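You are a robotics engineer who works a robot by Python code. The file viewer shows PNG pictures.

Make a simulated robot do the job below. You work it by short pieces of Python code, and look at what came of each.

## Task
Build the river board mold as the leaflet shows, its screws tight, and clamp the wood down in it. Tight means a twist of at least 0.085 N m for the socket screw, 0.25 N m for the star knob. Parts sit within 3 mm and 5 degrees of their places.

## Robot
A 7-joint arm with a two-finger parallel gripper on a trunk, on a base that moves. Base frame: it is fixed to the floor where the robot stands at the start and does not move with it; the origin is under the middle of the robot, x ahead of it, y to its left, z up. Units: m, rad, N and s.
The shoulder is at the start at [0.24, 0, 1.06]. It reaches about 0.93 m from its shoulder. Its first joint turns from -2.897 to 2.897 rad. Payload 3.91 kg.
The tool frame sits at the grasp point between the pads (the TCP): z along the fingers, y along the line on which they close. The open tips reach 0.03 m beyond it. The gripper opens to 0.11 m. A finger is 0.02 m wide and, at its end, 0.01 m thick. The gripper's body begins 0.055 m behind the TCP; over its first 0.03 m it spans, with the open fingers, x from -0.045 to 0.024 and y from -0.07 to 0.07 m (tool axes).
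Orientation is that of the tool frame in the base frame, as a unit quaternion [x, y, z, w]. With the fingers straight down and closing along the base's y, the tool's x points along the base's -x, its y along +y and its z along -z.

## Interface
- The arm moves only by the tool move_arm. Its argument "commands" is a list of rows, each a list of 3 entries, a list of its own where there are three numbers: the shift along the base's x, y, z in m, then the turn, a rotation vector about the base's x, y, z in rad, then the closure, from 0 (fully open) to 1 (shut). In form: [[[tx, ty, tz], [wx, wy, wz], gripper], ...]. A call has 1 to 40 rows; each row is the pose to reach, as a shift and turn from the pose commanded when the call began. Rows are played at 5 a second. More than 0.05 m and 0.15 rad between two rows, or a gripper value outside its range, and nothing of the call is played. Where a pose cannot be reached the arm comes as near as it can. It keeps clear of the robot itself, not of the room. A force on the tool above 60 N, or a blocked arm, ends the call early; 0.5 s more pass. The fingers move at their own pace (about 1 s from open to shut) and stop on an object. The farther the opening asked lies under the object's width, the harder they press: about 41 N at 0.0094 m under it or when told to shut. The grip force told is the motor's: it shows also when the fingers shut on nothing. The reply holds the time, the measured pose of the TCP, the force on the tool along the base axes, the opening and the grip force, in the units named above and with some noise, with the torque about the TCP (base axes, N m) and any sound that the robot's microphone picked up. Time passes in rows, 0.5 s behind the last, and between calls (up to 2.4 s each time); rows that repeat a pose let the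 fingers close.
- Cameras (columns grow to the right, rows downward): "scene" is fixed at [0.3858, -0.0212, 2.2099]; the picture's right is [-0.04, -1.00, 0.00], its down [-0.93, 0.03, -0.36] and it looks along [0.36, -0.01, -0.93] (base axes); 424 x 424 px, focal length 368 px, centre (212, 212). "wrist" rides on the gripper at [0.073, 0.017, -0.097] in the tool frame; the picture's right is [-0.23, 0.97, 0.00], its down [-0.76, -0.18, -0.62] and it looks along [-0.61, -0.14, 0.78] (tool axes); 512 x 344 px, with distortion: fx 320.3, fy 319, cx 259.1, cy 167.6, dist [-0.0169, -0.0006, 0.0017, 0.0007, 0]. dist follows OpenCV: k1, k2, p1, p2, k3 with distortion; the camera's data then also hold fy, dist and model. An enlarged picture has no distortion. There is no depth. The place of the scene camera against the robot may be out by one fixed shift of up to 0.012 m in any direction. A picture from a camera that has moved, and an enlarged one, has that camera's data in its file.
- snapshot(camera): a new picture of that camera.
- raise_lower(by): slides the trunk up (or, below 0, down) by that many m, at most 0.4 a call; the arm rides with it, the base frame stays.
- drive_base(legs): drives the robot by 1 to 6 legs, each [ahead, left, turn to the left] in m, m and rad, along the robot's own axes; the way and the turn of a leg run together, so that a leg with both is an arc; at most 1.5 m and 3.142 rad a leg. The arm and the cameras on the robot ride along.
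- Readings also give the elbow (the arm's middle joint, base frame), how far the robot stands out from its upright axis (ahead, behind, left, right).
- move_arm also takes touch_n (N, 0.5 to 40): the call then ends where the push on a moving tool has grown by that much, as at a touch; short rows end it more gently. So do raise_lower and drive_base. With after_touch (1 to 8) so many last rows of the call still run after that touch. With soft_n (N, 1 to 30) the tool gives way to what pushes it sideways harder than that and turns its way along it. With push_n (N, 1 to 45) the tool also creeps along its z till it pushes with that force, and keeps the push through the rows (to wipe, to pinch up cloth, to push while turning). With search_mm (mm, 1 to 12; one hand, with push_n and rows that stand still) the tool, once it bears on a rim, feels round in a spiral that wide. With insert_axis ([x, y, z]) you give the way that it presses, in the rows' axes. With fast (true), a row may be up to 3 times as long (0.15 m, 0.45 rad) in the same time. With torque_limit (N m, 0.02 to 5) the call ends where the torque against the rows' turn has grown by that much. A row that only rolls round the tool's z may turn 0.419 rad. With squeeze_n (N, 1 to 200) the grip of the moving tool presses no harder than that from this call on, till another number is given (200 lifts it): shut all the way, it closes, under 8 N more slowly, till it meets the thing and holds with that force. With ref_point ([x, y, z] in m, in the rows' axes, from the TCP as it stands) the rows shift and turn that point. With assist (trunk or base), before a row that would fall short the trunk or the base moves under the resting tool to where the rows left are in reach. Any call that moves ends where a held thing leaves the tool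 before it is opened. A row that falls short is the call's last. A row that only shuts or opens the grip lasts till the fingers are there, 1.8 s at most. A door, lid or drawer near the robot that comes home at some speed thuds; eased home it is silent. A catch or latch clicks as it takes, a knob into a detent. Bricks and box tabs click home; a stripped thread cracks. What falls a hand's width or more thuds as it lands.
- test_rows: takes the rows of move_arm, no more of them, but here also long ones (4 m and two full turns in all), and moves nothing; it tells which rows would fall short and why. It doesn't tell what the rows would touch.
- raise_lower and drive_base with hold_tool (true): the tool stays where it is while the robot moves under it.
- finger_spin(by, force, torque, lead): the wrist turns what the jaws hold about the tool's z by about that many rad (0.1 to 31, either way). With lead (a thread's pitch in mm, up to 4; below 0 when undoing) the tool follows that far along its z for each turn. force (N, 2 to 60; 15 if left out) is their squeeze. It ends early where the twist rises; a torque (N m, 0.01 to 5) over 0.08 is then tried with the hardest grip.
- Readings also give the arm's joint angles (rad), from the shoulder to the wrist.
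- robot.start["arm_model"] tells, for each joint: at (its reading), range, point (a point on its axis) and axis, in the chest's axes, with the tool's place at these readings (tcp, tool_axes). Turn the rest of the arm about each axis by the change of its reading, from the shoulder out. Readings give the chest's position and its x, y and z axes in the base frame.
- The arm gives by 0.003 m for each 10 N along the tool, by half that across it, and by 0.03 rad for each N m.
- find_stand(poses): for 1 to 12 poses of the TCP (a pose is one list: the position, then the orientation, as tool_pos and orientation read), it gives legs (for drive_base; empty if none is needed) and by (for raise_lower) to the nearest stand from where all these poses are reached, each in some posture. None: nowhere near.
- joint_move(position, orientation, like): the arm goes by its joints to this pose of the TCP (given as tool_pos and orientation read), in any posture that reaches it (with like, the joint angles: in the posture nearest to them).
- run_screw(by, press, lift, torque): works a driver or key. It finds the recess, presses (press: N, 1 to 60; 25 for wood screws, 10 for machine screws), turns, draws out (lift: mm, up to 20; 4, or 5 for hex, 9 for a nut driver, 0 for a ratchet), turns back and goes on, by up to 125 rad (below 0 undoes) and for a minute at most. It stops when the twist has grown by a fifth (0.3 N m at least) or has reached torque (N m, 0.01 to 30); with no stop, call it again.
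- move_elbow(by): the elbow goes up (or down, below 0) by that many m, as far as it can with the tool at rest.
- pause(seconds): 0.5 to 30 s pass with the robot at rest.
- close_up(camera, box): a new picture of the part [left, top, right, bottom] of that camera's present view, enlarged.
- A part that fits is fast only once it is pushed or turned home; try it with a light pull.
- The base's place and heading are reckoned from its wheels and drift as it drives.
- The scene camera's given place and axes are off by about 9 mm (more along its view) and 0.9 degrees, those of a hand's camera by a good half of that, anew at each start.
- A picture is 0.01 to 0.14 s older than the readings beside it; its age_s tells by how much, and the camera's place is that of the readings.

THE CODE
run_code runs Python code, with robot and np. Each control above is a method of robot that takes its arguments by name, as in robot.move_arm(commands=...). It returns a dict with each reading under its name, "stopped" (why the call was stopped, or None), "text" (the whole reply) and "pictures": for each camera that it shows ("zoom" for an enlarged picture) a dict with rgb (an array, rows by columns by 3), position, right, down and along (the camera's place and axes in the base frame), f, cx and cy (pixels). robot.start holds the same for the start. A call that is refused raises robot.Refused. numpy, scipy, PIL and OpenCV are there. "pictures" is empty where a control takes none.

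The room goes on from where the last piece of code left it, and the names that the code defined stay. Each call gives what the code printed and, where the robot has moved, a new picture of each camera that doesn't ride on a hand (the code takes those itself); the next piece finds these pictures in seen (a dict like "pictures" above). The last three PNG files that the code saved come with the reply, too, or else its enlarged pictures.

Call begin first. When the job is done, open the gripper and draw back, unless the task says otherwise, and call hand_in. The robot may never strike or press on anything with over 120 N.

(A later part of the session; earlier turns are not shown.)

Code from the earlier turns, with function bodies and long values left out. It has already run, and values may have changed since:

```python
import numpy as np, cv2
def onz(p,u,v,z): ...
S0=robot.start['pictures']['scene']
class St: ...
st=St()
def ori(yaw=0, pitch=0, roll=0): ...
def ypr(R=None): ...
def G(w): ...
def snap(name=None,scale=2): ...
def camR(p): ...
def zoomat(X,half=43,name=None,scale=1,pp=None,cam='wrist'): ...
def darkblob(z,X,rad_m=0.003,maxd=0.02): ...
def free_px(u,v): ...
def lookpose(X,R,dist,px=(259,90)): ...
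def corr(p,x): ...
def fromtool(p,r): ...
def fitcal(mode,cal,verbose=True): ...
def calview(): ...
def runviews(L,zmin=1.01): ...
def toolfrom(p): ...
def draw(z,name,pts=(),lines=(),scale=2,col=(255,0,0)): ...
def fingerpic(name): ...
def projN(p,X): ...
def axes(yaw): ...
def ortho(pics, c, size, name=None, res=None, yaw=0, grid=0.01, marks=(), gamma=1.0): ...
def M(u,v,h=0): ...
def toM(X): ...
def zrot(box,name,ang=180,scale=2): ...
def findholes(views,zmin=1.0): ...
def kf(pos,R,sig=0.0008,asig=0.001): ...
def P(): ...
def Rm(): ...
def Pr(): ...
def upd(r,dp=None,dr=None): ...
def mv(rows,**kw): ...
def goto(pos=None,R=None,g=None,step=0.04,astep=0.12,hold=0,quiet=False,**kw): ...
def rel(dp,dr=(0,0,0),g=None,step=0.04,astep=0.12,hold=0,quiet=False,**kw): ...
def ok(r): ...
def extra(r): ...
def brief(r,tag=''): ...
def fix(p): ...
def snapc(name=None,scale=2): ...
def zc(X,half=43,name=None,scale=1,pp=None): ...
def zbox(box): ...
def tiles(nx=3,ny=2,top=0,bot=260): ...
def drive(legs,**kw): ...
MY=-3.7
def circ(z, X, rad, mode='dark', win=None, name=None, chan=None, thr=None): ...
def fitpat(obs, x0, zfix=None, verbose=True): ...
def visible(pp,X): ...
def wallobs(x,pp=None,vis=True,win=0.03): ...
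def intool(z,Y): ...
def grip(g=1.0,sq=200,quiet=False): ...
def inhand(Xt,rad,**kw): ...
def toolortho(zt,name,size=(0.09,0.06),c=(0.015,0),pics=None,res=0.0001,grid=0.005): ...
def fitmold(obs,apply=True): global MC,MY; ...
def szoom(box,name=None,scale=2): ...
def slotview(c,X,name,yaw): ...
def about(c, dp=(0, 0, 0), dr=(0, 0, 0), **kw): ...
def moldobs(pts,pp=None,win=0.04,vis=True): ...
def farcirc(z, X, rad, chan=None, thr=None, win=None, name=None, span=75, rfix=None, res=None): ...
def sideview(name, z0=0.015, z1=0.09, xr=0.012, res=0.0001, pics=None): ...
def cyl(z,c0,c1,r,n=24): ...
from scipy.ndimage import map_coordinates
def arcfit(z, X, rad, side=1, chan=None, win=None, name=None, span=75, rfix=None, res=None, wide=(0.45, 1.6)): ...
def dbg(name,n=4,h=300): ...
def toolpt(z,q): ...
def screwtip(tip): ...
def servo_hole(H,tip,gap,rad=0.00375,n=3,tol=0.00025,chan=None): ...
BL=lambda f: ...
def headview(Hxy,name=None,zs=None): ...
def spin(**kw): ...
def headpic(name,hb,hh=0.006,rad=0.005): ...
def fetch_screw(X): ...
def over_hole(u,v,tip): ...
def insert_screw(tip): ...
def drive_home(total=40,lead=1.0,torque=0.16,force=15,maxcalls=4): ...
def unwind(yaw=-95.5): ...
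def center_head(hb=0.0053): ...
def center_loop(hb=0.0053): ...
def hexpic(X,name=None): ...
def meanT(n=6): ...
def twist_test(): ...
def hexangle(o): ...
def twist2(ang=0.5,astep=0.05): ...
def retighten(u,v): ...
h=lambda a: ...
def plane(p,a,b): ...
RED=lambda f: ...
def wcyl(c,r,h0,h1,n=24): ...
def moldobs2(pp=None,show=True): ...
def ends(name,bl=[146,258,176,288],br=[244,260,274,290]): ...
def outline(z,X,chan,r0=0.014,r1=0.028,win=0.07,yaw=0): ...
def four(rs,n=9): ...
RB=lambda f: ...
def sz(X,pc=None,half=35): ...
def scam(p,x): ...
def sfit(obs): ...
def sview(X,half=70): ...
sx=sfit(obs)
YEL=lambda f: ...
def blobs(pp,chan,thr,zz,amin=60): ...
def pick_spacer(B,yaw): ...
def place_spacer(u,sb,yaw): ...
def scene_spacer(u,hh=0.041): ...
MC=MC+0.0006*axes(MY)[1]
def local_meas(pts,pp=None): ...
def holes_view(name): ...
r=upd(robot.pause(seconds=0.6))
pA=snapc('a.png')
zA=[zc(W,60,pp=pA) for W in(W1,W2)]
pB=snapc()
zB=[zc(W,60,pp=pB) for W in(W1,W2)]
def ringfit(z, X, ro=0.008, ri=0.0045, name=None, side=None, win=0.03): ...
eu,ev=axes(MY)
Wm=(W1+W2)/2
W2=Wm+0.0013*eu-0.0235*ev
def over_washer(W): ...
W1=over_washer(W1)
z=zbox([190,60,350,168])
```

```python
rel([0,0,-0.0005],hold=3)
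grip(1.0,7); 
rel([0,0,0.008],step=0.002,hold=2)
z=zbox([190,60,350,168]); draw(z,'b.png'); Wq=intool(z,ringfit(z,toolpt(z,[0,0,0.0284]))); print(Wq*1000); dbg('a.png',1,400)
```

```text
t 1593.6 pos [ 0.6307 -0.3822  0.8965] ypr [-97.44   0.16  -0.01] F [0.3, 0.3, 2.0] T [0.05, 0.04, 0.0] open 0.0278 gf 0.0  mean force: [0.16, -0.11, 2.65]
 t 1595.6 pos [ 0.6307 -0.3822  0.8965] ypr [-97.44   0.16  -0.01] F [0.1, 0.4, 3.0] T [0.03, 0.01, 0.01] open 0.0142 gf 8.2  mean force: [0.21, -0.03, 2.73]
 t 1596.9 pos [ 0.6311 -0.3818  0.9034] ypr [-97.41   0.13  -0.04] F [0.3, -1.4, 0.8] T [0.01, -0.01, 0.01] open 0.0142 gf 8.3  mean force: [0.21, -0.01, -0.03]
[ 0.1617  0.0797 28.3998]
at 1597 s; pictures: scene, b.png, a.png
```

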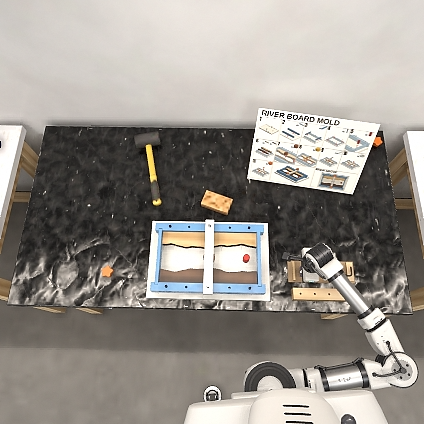

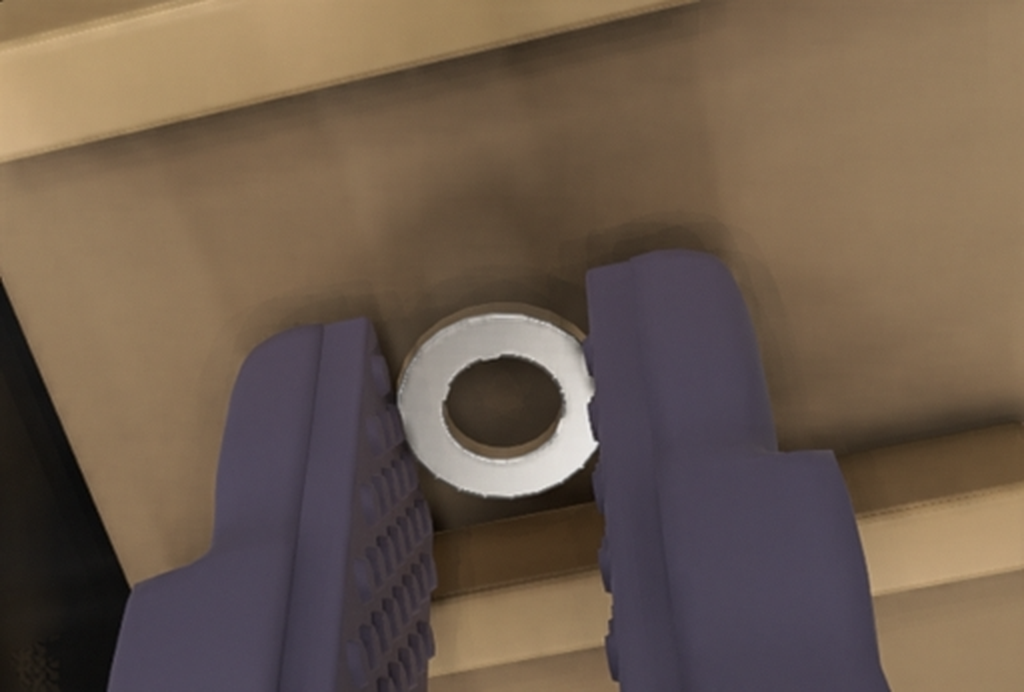

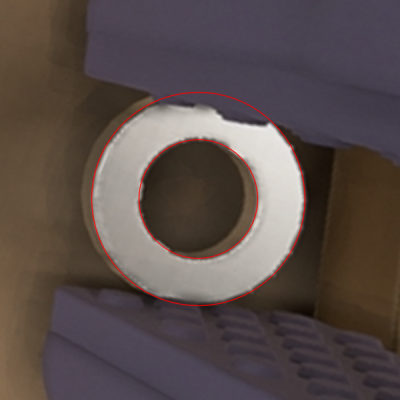

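```python
import inspect
print(P(), ypr(), Wq, W2, MC, MY)
```

```text
[ 0.6308 -0.3817  0.9035] [-97.454    0.0647  -0.0089] [0.0002 0.0001 0.0284] [ 0.6272 -0.4276  0.8665] [ 0.7117 -0.0464  0.8805] -7.360319171857056
at 1597 s; pictures: none, as the robot has not moved
```

```python
r=rel([0,0,0.09],step=0.02,hold=2)
pp=snapc('a.png')
z=zc(toolpt(pp,Wq),50,pp=pp); draw(z,'b.png',[toolpt(z,Wq)],cyl(z,Wq,Wq+[0,0,0.0016],0.008))
```

```text
 t 1598.4 pos [ 0.6303 -0.3819  0.9936] ypr [-97.43   0.07  -0.03] F [-0.7, 0.2, 0.0] T [0.0, -0.02, 0.0] open 0.0142 gf 8.0  mean force: [0.04, -0.17, 0.44]
at 1598 s; pictures: scene, a.png, b.png
```

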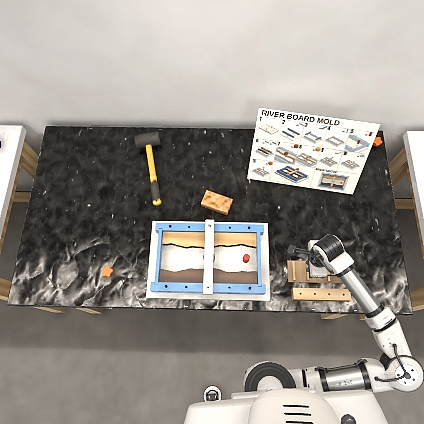

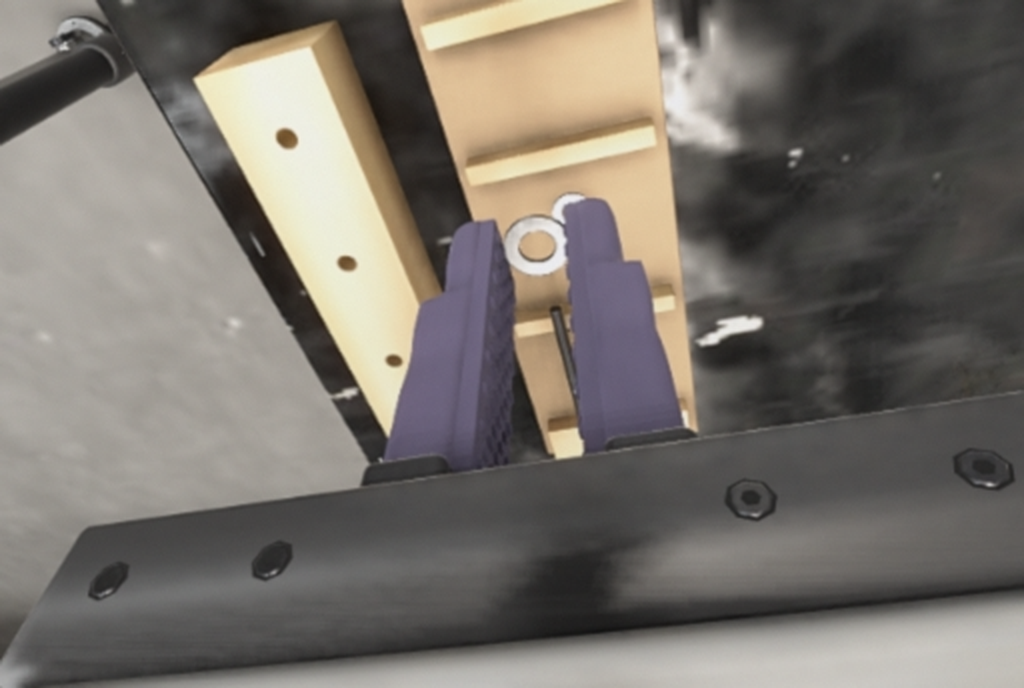

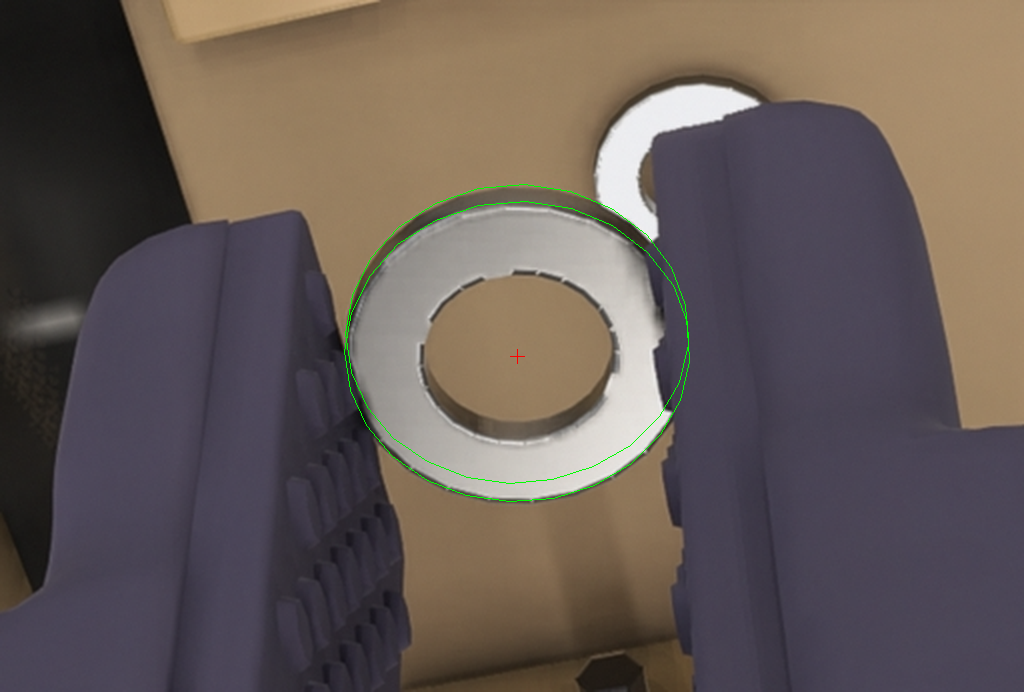

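```python
S=M(0.11,0,0.068)
R=ori(-90+MY)
r=goto([P()[0],P()[1],1.01],quiet=True)
r=goto([S[0],S[1],1.01],R,step=0.03,quiet=True)
r=goto([S[0],S[1],0.990],R,step=0.01,hold=3)
pp=snapc('a.png')
z=zc(toolpt(pp,Wq+[0,0,0.008]),55,pp=pp); draw(z,'b.png',[toolpt(z,Wq),S],cyl(z,Wq,Wq+[0,0,0.0016],0.008)+wcyl(S,0.003,0,0)+wcyl(S,0.004,-0.001,-0.015))
```

```text
t 1603.3 pos [ 0.8214 -0.0609  0.99  ] ypr [-97.37  -0.     0.  ] F [-0.5, -0.7, -1.2] T [0.01, 0.03, -0.01] open 0.0142 gf 8.4  mean force: [-0.11, -0.15, -0.41]
at 1603 s; pictures: scene, a.png, b.png
```

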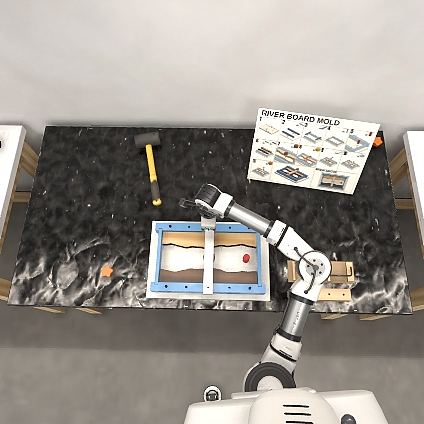

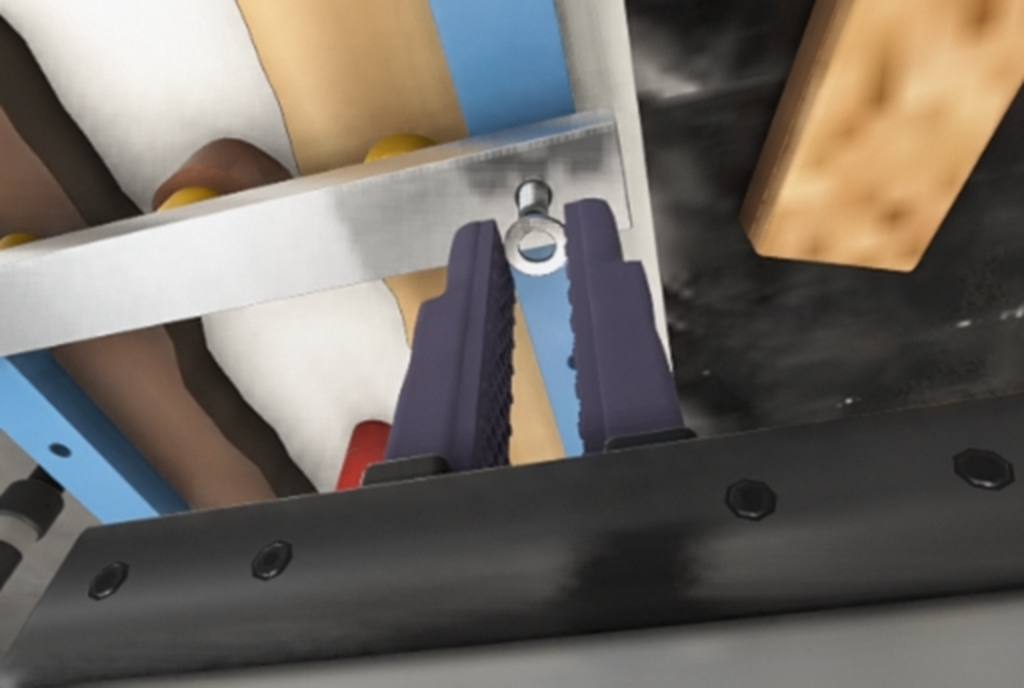

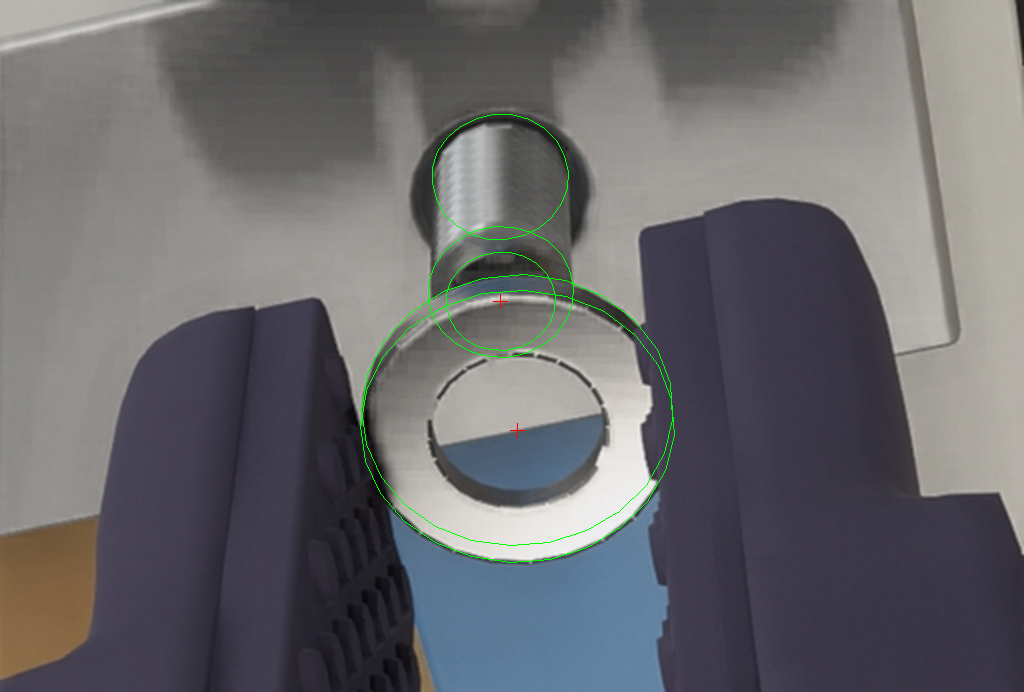

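```python
print('stud in tool',np.round(intool(z,S)*1000,2))
S1=S+Rm().apply([0,0.0001,0])
def wview(S,name='b.png'):
    pp=snapc(); z=zc(toolpt(pp,Wq+[0,0,0.004]),45,pp=pp); draw(z,name,[toolpt(z,Wq),S],cyl(z,Wq,Wq+[0,0,0.0016],0.008)+wcyl(S,0.003,0,0)+wcyl(S,0.004,-0.001,-0.015)); print('stud-washer in tool',np.round((intool(z,S)-Wq)*1000,2)); return z
d=S1-toolpt(z,Wq); r=rel([d[0],d[1],-0.009],step=0.003,hold=3,touch_n=2)
z=wview(S1)
```

```text
stud in tool [ 0.29 -0.7  42.1 ]
 t 1604.9 pos [ 0.821  -0.0607  0.9816] ypr [-97.42   0.    -0.01] F [-0.9, -1.1, 1.1] T [-0.01, -0.01, 0.02] open 0.0142 gf 8.5  mean force: [-0.32, 0.22, -0.05]
stud-washer in tool [ 0.34 -0.55  4.81]
at 1605 s; pictures: scene, b.png
```

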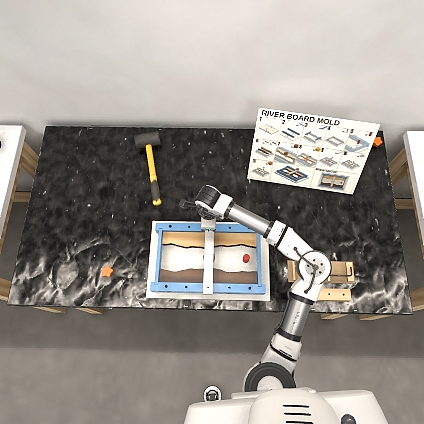

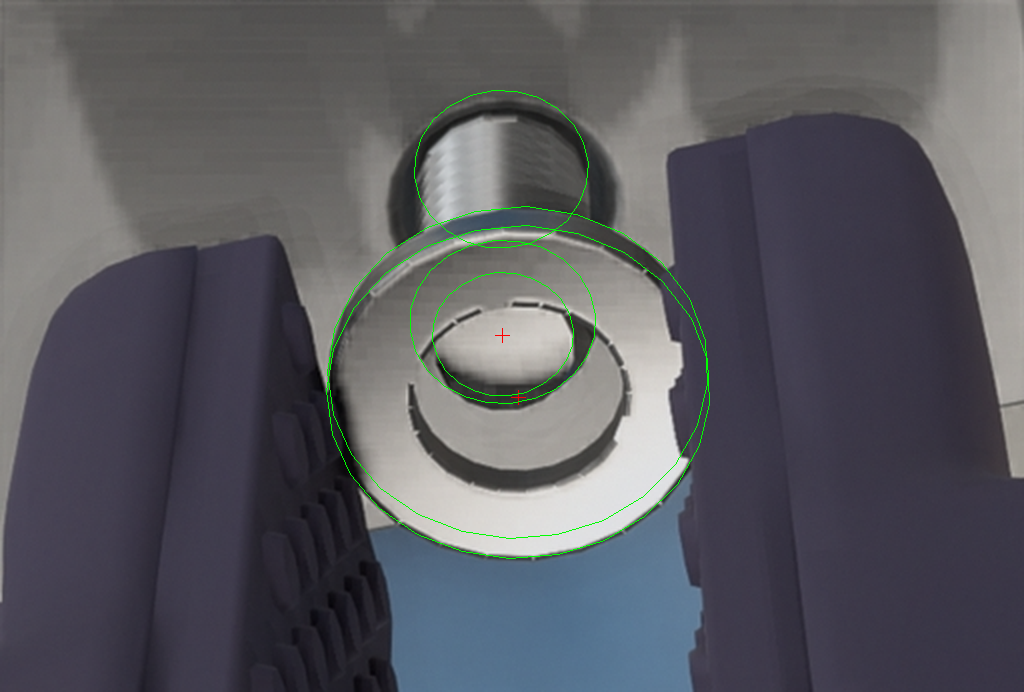

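```python
S1=S1+Rm().apply([0.0002,0.0001,0])
for i in range(3):
    d=S1-toolpt(z,Wq); r=rel([d[0],d[1],-0.0009],step=0.003,hold=3,touch_n=2)
    z=wview(S1)
    if r['stopped'] or np.linalg.norm((intool(z,S1)-Wq)[:2])<0.00025: break
```

```text
t 1605.9 pos [ 0.8211 -0.0602  0.9804] ypr [-97.43   0.01   0.01] F [-0.3, -0.7, -0.1] T [0.02, 0.01, -0.01] open 0.0142 gf 8.6  mean force: [-0.18, -0.11, 0.16]
stud-washer in tool [-0.47 -0.26  3.8 ]
 t 1606.9 pos [ 0.8211 -0.0602  0.9797] ypr [-97.43  -0.     0.02] F [0.8, 0.1, 0.1] T [-0.03, -0.03, 0.01] open 0.0142 gf 8.0  mean force: [-0.01, 0.27, 0.08]
stud-washer in tool [-0.25 -0.12  2.79]
 t 1607.9 pos [ 0.8205 -0.0601  0.9788] ypr [-97.41  -0.     0.01] F [0.1, 0.6, 1.0] T [0.0, 0.02, -0.01] open 0.0142 gf 8.4  mean force: [0.11, -0.06, -0.05]
stud-washer in tool [-0.34  0.46  1.99]
at 1608 s; pictures: scene, b.png
```

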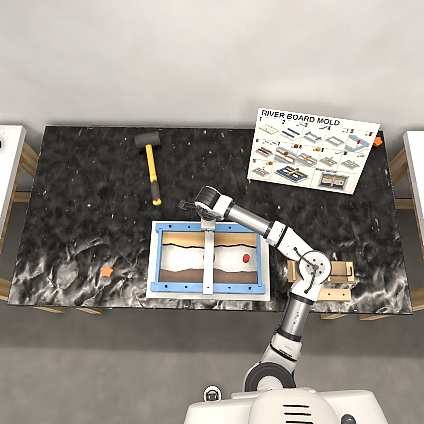

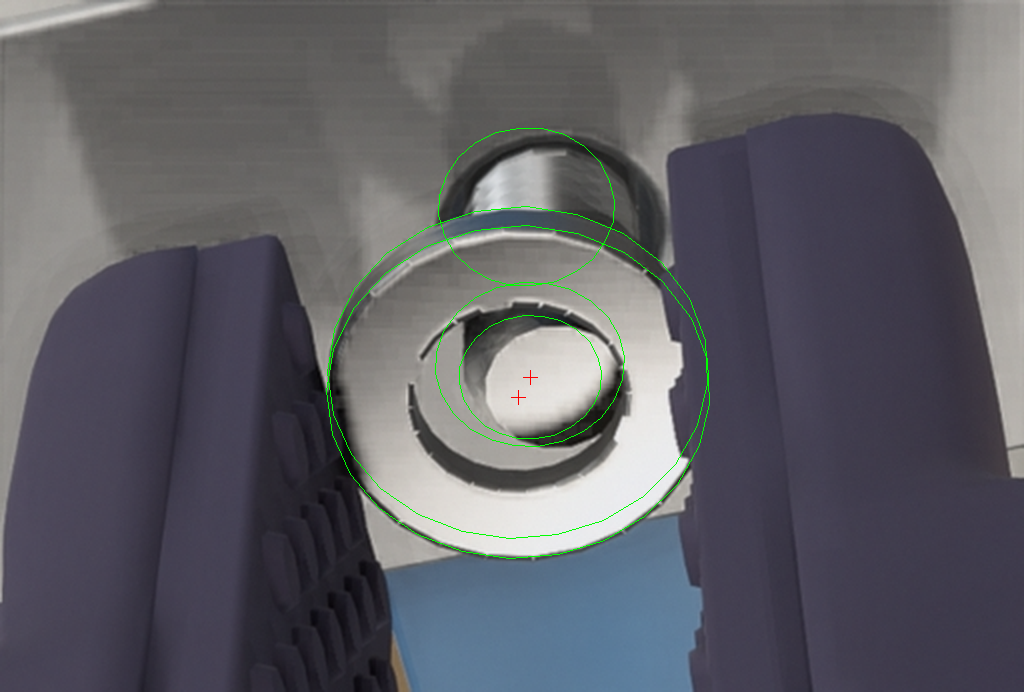

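```python
GR=lambda f:f.mean(2)
def tipfit(z,S):
    Y,d,e=arcfit(z,S,0.003,chan=GR,rfix=0.0029,span=180,wide=(0.5,1.5)); return Y
St=onz(z,553/2,386/2,S[2]); St=tipfit(z,St); print(np.round((intool(z,St)-Wq)*1000,2))
d=St-toolpt(z,Wq); r=rel([d[0]*0.6,d[1]*0.6,0],hold=3,touch_n=2)
z=wview(St); St=tipfit(z,St); print(np.round((intool(z,St)-Wq)*1000,2)); dbg('c.png',2)
```

```text
[-0.93  1.34  1.99]
 t 1608.9 pos [ 0.8214 -0.061   0.9786] ypr [-97.43   0.02   0.01] F [0.3, 0.0, -0.2] T [0.01, -0.01, -0.01] open 0.0142 gf 8.3  mean force: [-0.05, -0.16, -0.11]
stud-washer in tool [0.12 0.28 1.86]
[-0.47 -0.27  1.86]
at 1609 s; pictures: scene, b.png, c.png
```

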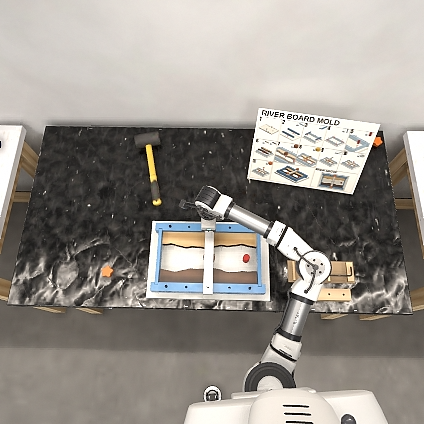

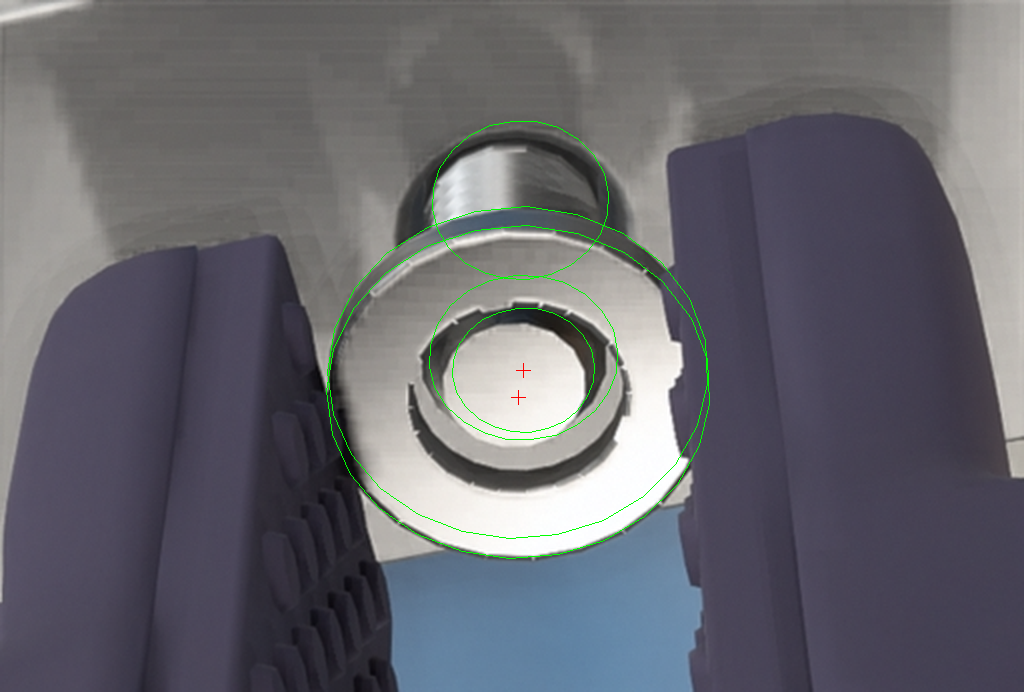

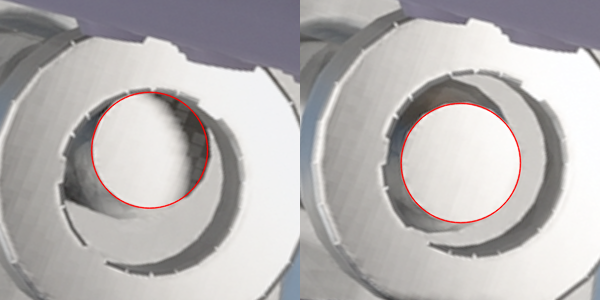

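```python
d=(St-toolpt(z,Wq))*0.5
r=rel([d[0],d[1],-0.004],step=0.0007,hold=2,touch_n=1.5)
z=wview(St)
```

```text
t 1610.7 pos [ 0.8215 -0.0616  0.9751] ypr [-97.41   0.01   0.01] F [-0.4, 0.2, 0.2] T [-0.03, 0.04, -0.01] open 0.0142 gf 8.0  mean force: [-0.21, 0.11, 0.15]
stud-washer in tool [-0.04 -0.48 -1.78]
at 1611 s; pictures: scene, b.png
```

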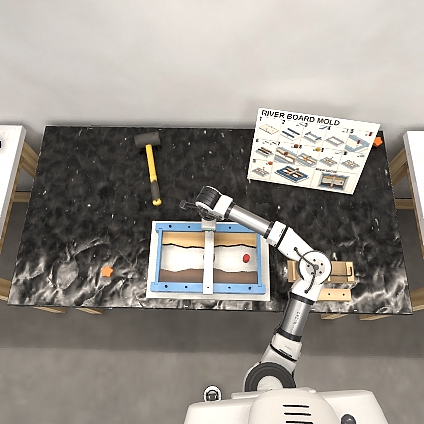

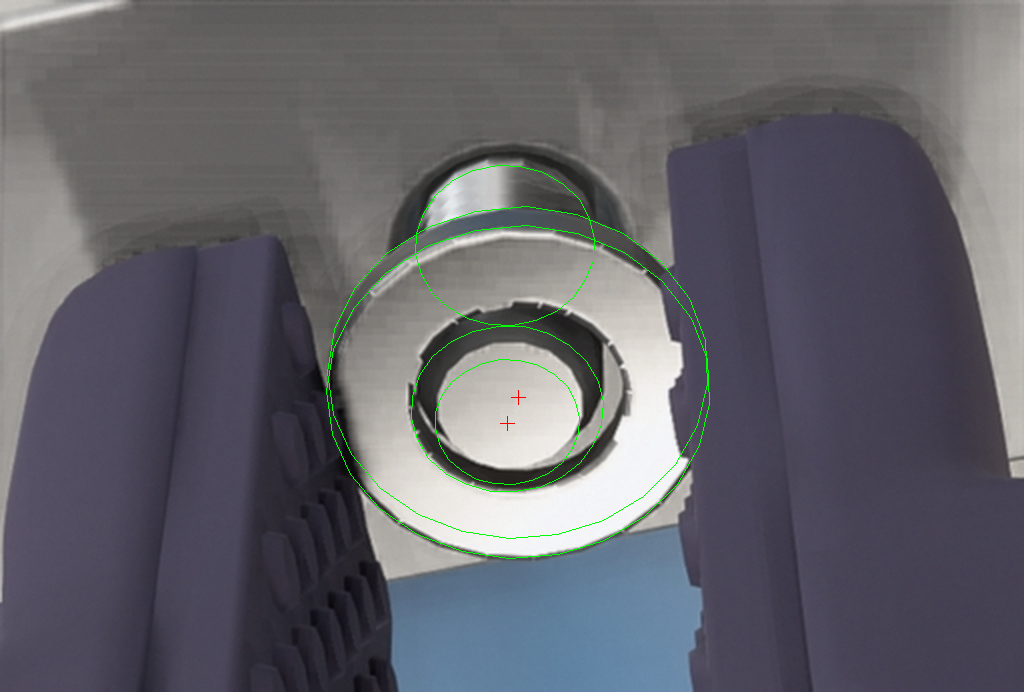

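```python
d=Rm().apply([0.0003,-0.0003,0])
r=rel([d[0],d[1],-0.004],step=0.001,hold=2,touch_n=2)
z=wview(St,'a.png')
if not r['stopped']:
    r=rel([0,0,-0.010],step=0.001,hold=2,touch_n=2)
    z=wview(St)
```

```text
t 1612.3 pos [ 0.8211 -0.0613  0.9713] ypr [-97.42   0.03   0.02] F [0.7, 0.3, -0.5] T [0.03, -0.02, -0.04] open 0.0142 gf 8.2  mean force: [0.23, -0.13, -0.25]
stud-washer in tool [-0.29  0.21 -5.54]
 t 1614.6 pos [ 0.8214 -0.0605  0.9646] ypr [-97.38   0.     0.  ] F [0.6, -0.3, 0.3] T [-0.04, 0.02, 0.04] open 0.0142 gf 8.1 STOP stopped in row 9: the force on the tool changed by as much as was asked; the commanded pose now lies on the row's line, as far along as the tool got
stud-washer in tool [ -0.81  -0.57 -12.63]
at 1615 s; pictures: scene, a.png, b.png
```

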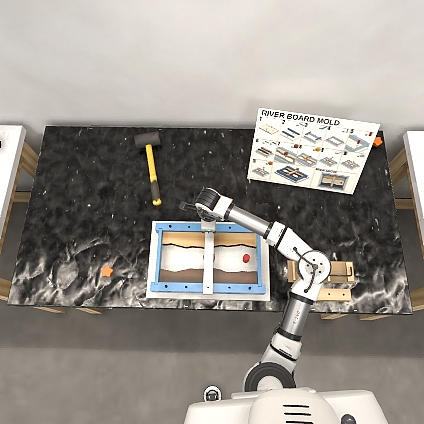

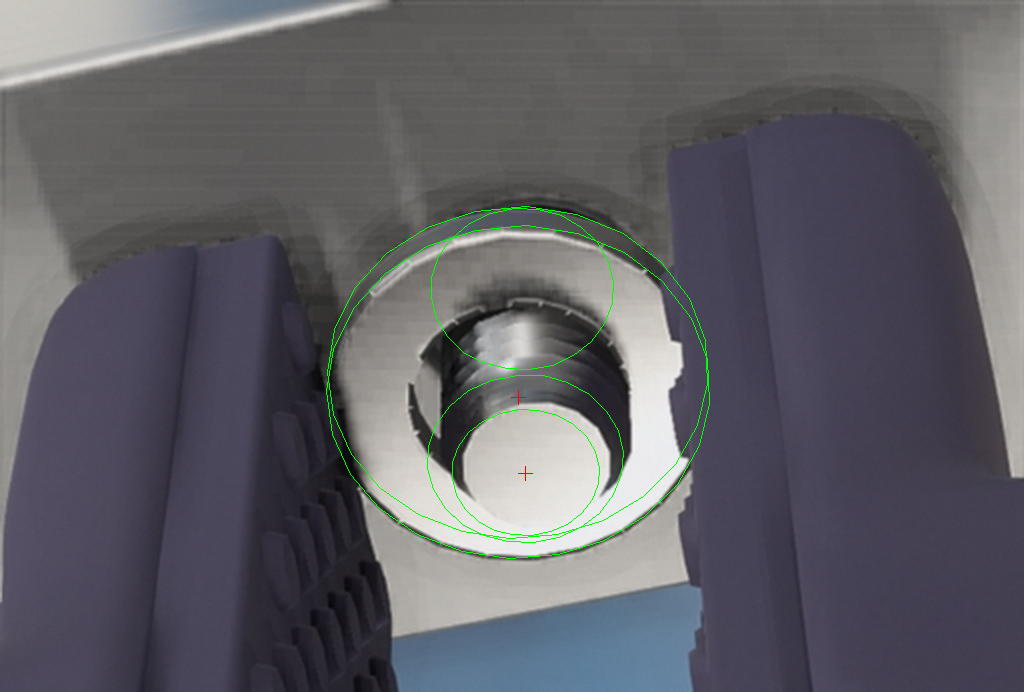

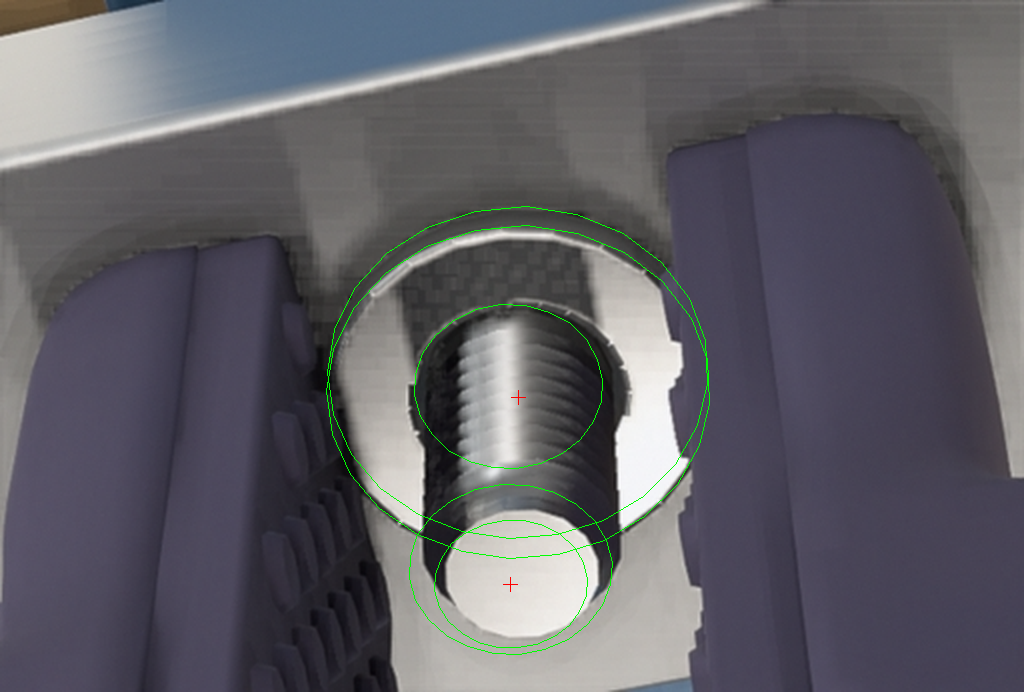

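```python
r=rel([0,0,-0.001],step=0.0005,hold=2,touch_n=2)
r=grip(G(0.026),7)
r=rel([0,0,0.03],step=0.01,hold=1)
z=zc(M(0.11,0,0.056),50,'a.png')
rel([0,0,0.02],quiet=True)
goto([W2[0],W2[1],P()[2]],quiet=True)
W2=over_washer(W2); dbg('c.png',2); z=zc(W2,55,'b.png')
```

```text
t 1615.8 pos [ 0.8212 -0.0605  0.9646] ypr [-97.38  -0.     0.  ] F [-0.8, -0.6, 1.2] T [0.0, -0.01, -0.02] open 0.0142 gf 7.5 STOP stopped in row 3: the force on the tool changed by as much as was asked; the commanded pose now lies on the row's line, as far along as the tool got
 t 1616.7 pos [ 0.8212 -0.0604  0.9646] ypr [-97.38  -0.     0.  ] F [0.4, -0.2, 0.4] T [0.03, -0.04, 0.03] open 0.0257 gf 0.1  mean force: [0.12, 0.17, -0.01]
 t 1617.8 pos [ 0.8208 -0.0605  0.9941] ypr [-97.38  -0.     0.  ] F [0.0, 0.2, 0.3] T [0.01, -0.05, -0.02] open 0.0257 gf 0.1  
washer in tool [-0.52  1.05 45.47]
washer in tool [-0.57 -0.09 45.71]
 t 1629.1 pos [ 0.6278 -0.4283  0.8951] ypr [-97.38   0.    -0.  ] F [0.6, -0.2, 0.3] T [-0.02, 0.01, -0.01] open 0.0286 gf 0.0 STOP stopped in row 19: the force on the tool changed by as much as was asked; the commanded pose now lies on the row's line, as far along as the tool got
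washer in tool [ 0.67  0.23 28.4 ]
at 1629 s; pictures: scene, a.png, c.png, b.png
```

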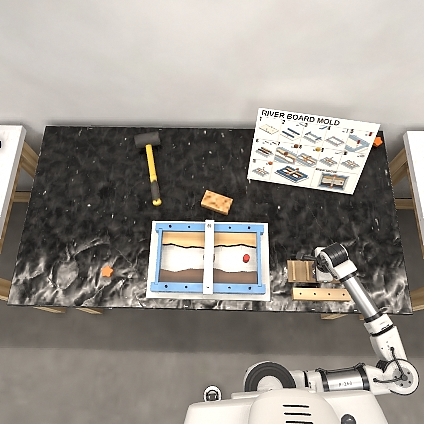

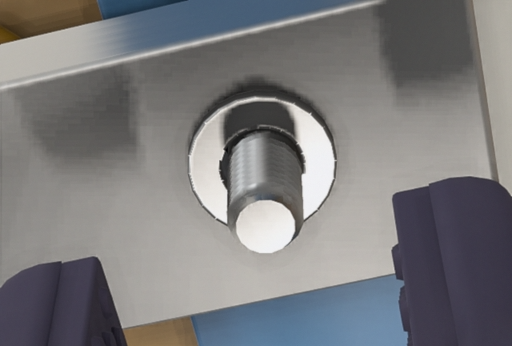

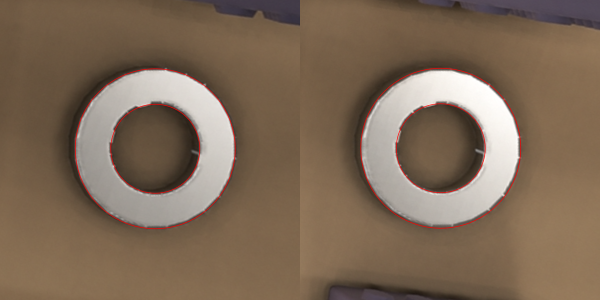

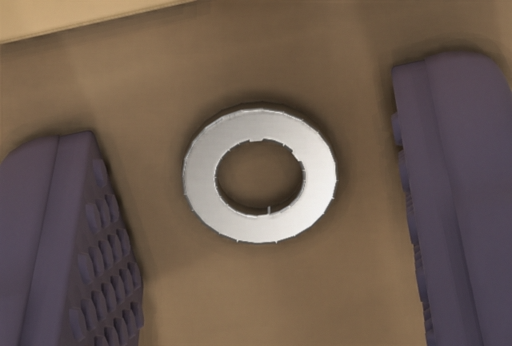

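```python
r=rel([0,0,-0.0005],hold=3)
r=grip(1.0,7)
r=rel([0,0,0.008],step=0.002,hold=2)
pp=snapc(); z=zc(toolpt(pp,Wq),45,pp=pp); Y=ringfit(z,toolpt(z,Wq)); print(np.round(intool(z,Y)*1000,2)); Wq=intool(z,Y)
draw(z,'b.png',[toolpt(z,Wq)],cyl(z,Wq,Wq+[0,0,0.0016],0.008))
```

```text
t 1630.0 pos [ 0.6283 -0.4282  0.895 ] ypr [-97.43  -0.02  -0.06] F [0.9, -0.6, 0.0] T [-0.01, -0.01, -0.04] open 0.0286 gf 0.1  mean force: [0.42, 0.08, 0.28]
 t 1632.4 pos [ 0.628  -0.4282  0.895 ] ypr [-97.41  -0.01  -0.03] F [0.2, -0.4, 3.7] T [0.0, -0.02, -0.03] open 0.0157 gf 6.3  mean force: [0.02, -0.11, 2.37]
 t 1633.7 pos [ 0.6284 -0.4278  0.9029] ypr [-97.4   -0.01  -0.02] F [-1.0, 0.1, 0.4] T [0.02, -0.03, 0.03] open 0.0157 gf 6.8  mean force: [0.0, -0.11, -0.59]
[ 0.62  0.12 28.4 ]
at 1634 s; pictures: scene, b.png
```

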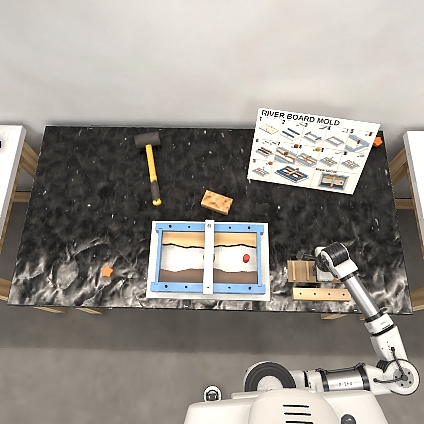

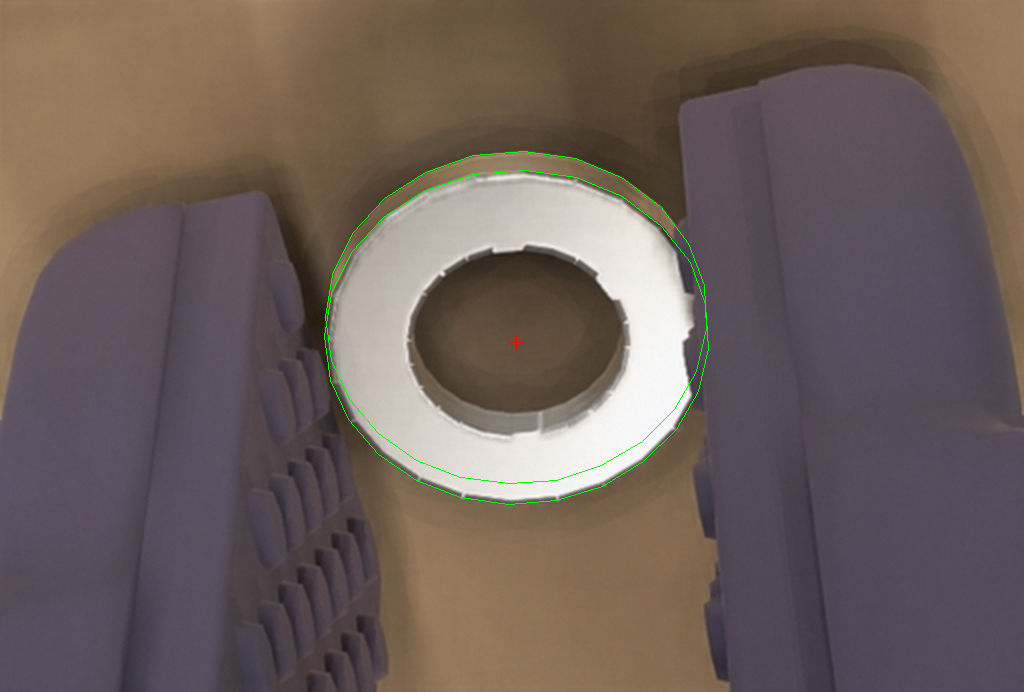

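```python
S=M(-0.11,0,0.068)
r=goto([P()[0],P()[1],1.01],step=0.02,quiet=True)
T=S-Rm().apply([Wq[0],Wq[1],0])
r=goto([T[0],T[1],1.01],R,step=0.03,quiet=True)
r=goto([T[0],T[1],0.990],R,step=0.01,hold=3)
z=wview(S,'a.png')
r=goto([T[0],T[1],0.981],R,step=0.003,hold=3,touch_n=2)
z=wview(S)
```

```text
t 1635.6 pos [ 0.6286 -0.4273  1.0074] ypr [-97.38  -0.01   0.16] F [0.0, -0.5, 0.6] T [-0.01, 0.01, -0.02] open 0.0052 gf 0.1 STOP stopped in row 6: the held thing left the tool; the commanded pose is now the measured one
 t 1640.3 pos [ 0.6022 -0.0322  0.9898] ypr [-97.37  -0.     0.07] F [0.4, 0.0, -0.3] T [-0.01, 0.03, 0.02] open 0.0001 gf 26.8  mean force: [-0.15, 0.0, 0.34]
stud-washer in tool [-0.44  0.65 13.05]
 t 1641.7 pos [ 0.6028 -0.0326  0.9809] ypr [-97.37  -0.02  -0.07] F [0.9, -0.3, -0.2] T [-0.04, -0.02, 0.02] open 0.0001 gf 27.6  mean force: [-0.38, -0.15, -0.09]
stud-washer in tool [-0.09 -0.36  4.36]
at 1642 s; pictures: scene, a.png, b.png
```

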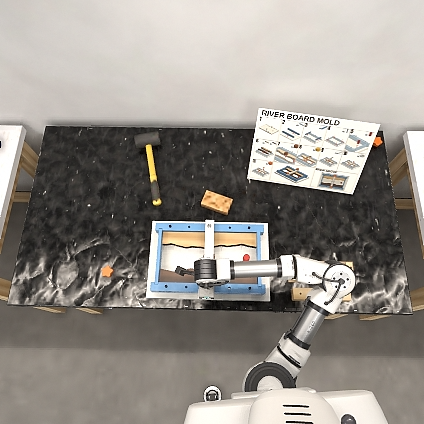

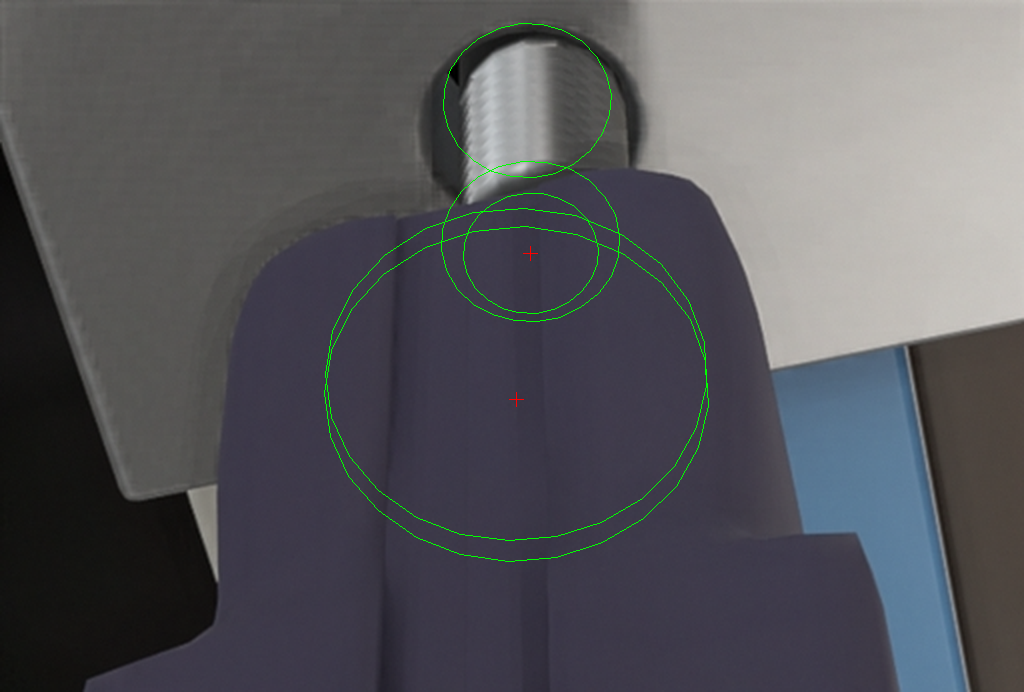

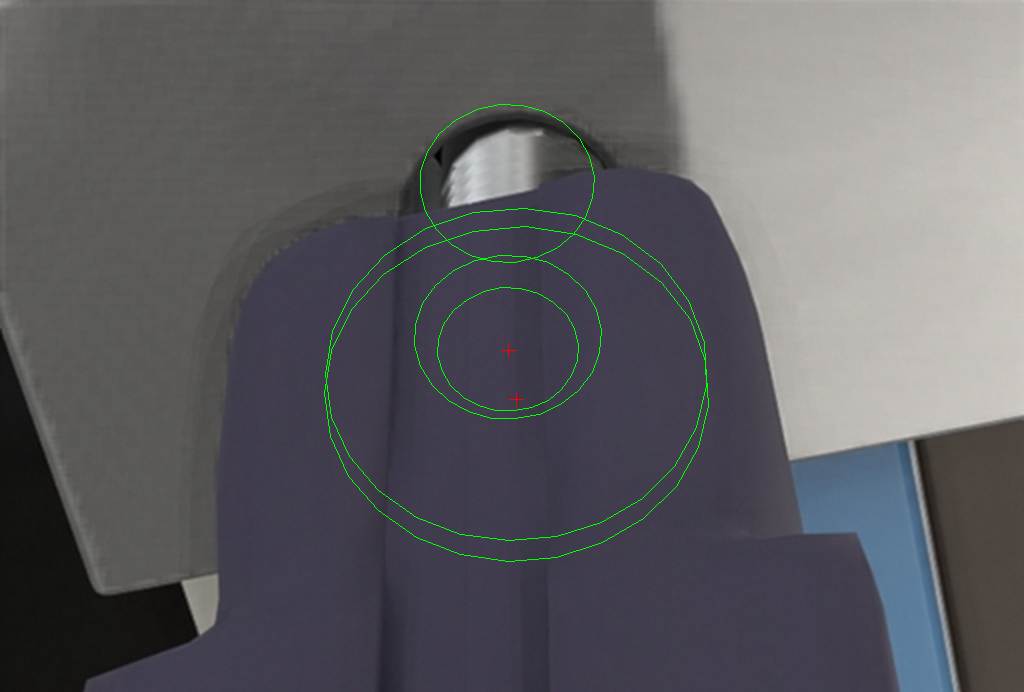

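```python
r=rel([0,0,0.06],step=0.02)
r=grip(G(0.06),7,quiet=True)
r=goto([0.628,-0.44,1.04],R,hold=2)
pp=snapc('a.png')
z=zc([0.628,-0.428,0.8665],110,'b.png',pp=pp,scale=2)
```

```text
t 1642.7 pos [ 0.603  -0.0327  1.0416] ypr [-97.4    0.02  -0.25] F [-0.4, 0.2, 0.5] T [0.01, 0.0, -0.02] open 0.0001 gf 27.4  
 t 1646.9 pos [ 0.6288 -0.4402  1.0397] ypr [-97.31   0.08   0.03] F [-0.2, 0.0, 0.1] T [0.0, -0.04, 0.01] open 0.0592 gf 0.1  mean force: [0.14, -0.97, -0.14]
at 1647 s; pictures: scene, a.png, b.png
```

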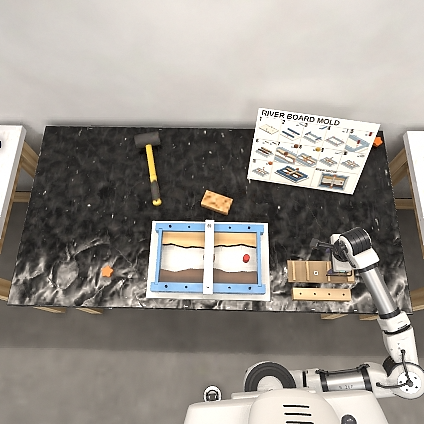

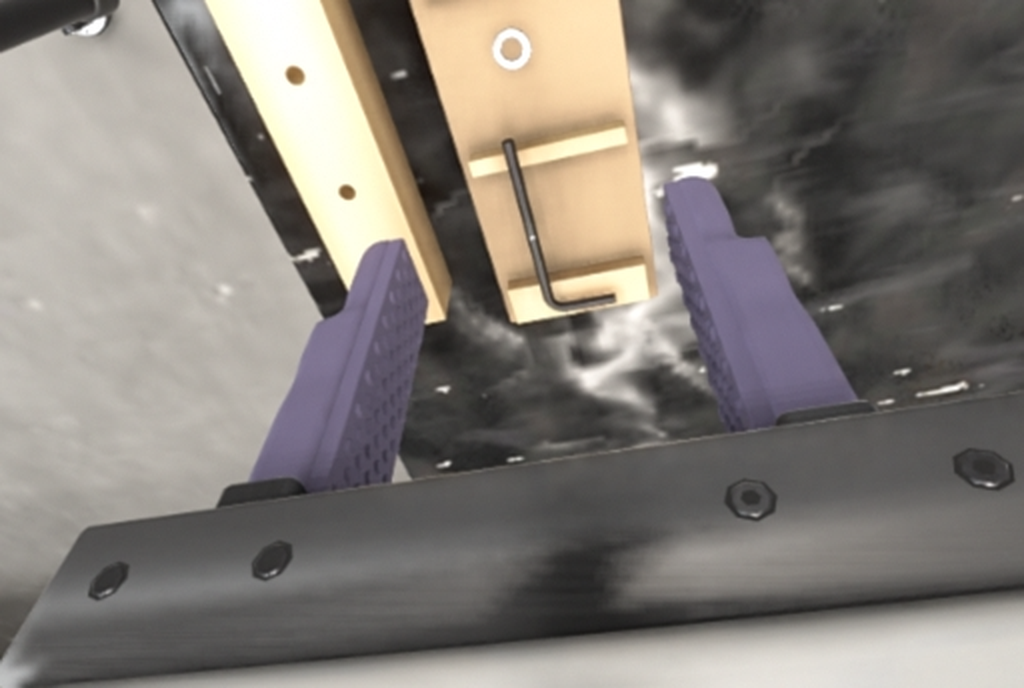

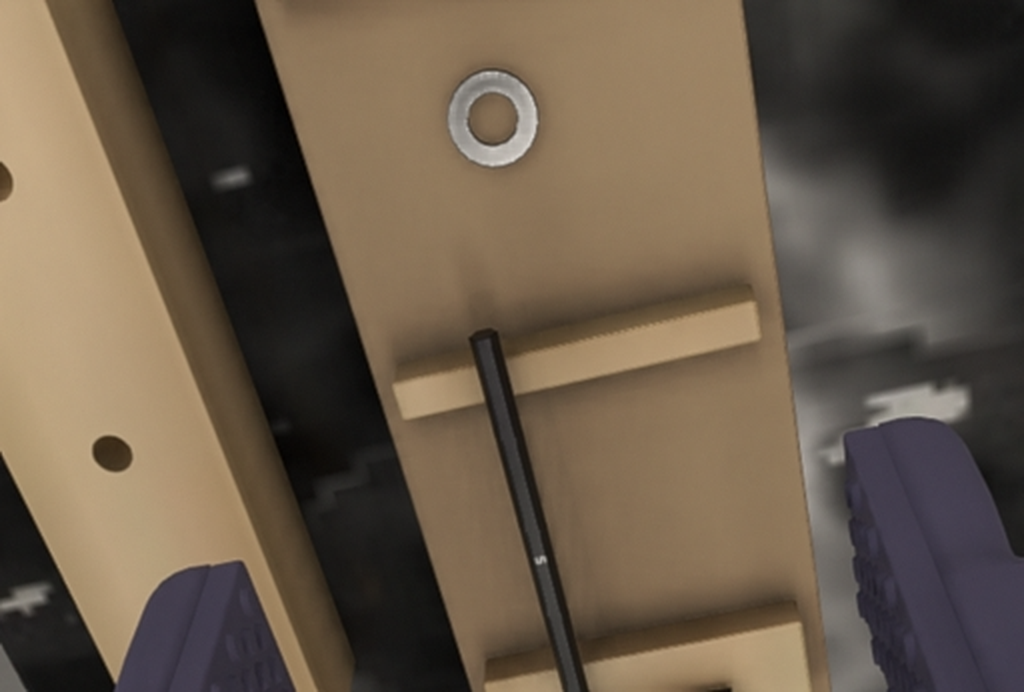

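```python
W2=onz(z,492/2,118/2,0.8665); W2=ringfit(z,W2); print(W2)
r=goto([W2[0],W2[1]+0.02,0.98],R,hold=2)
p1=snapc('a.png')
r=goto([W2[0],W2[1]+0.02,0.98],ori(MY),astep=0.14,hold=2)
p2=snapc('b.png')
ortho(p2,[W2[0],W2[1]+0.02,0.873],(0.12,0.16),'c.png',res=0.0002,yaw=MY,grid=0.01);
```

```text
[ 0.6228 -0.4303  0.8665]
 t 1648.4 pos [ 0.6226 -0.411   0.9798] ypr [-97.32   0.04   0.05] F [0.0, 0.4, -0.2] T [-0.03, -0.04, 0.03] open 0.0592 gf 0.0  mean force: [0.22, 0.41, -0.58]
 t 1651.3 pos [ 0.6224 -0.41    0.98  ] ypr [-7.24 -0.1  -0.01] F [0.4, -0.3, -0.1] T [0.01, 0.01, 0.01] open 0.0592 gf 0.2  mean force: [0.09, -0.05, 0.02]
at 1651 s; pictures: scene, a.png, b.png, c.png
```

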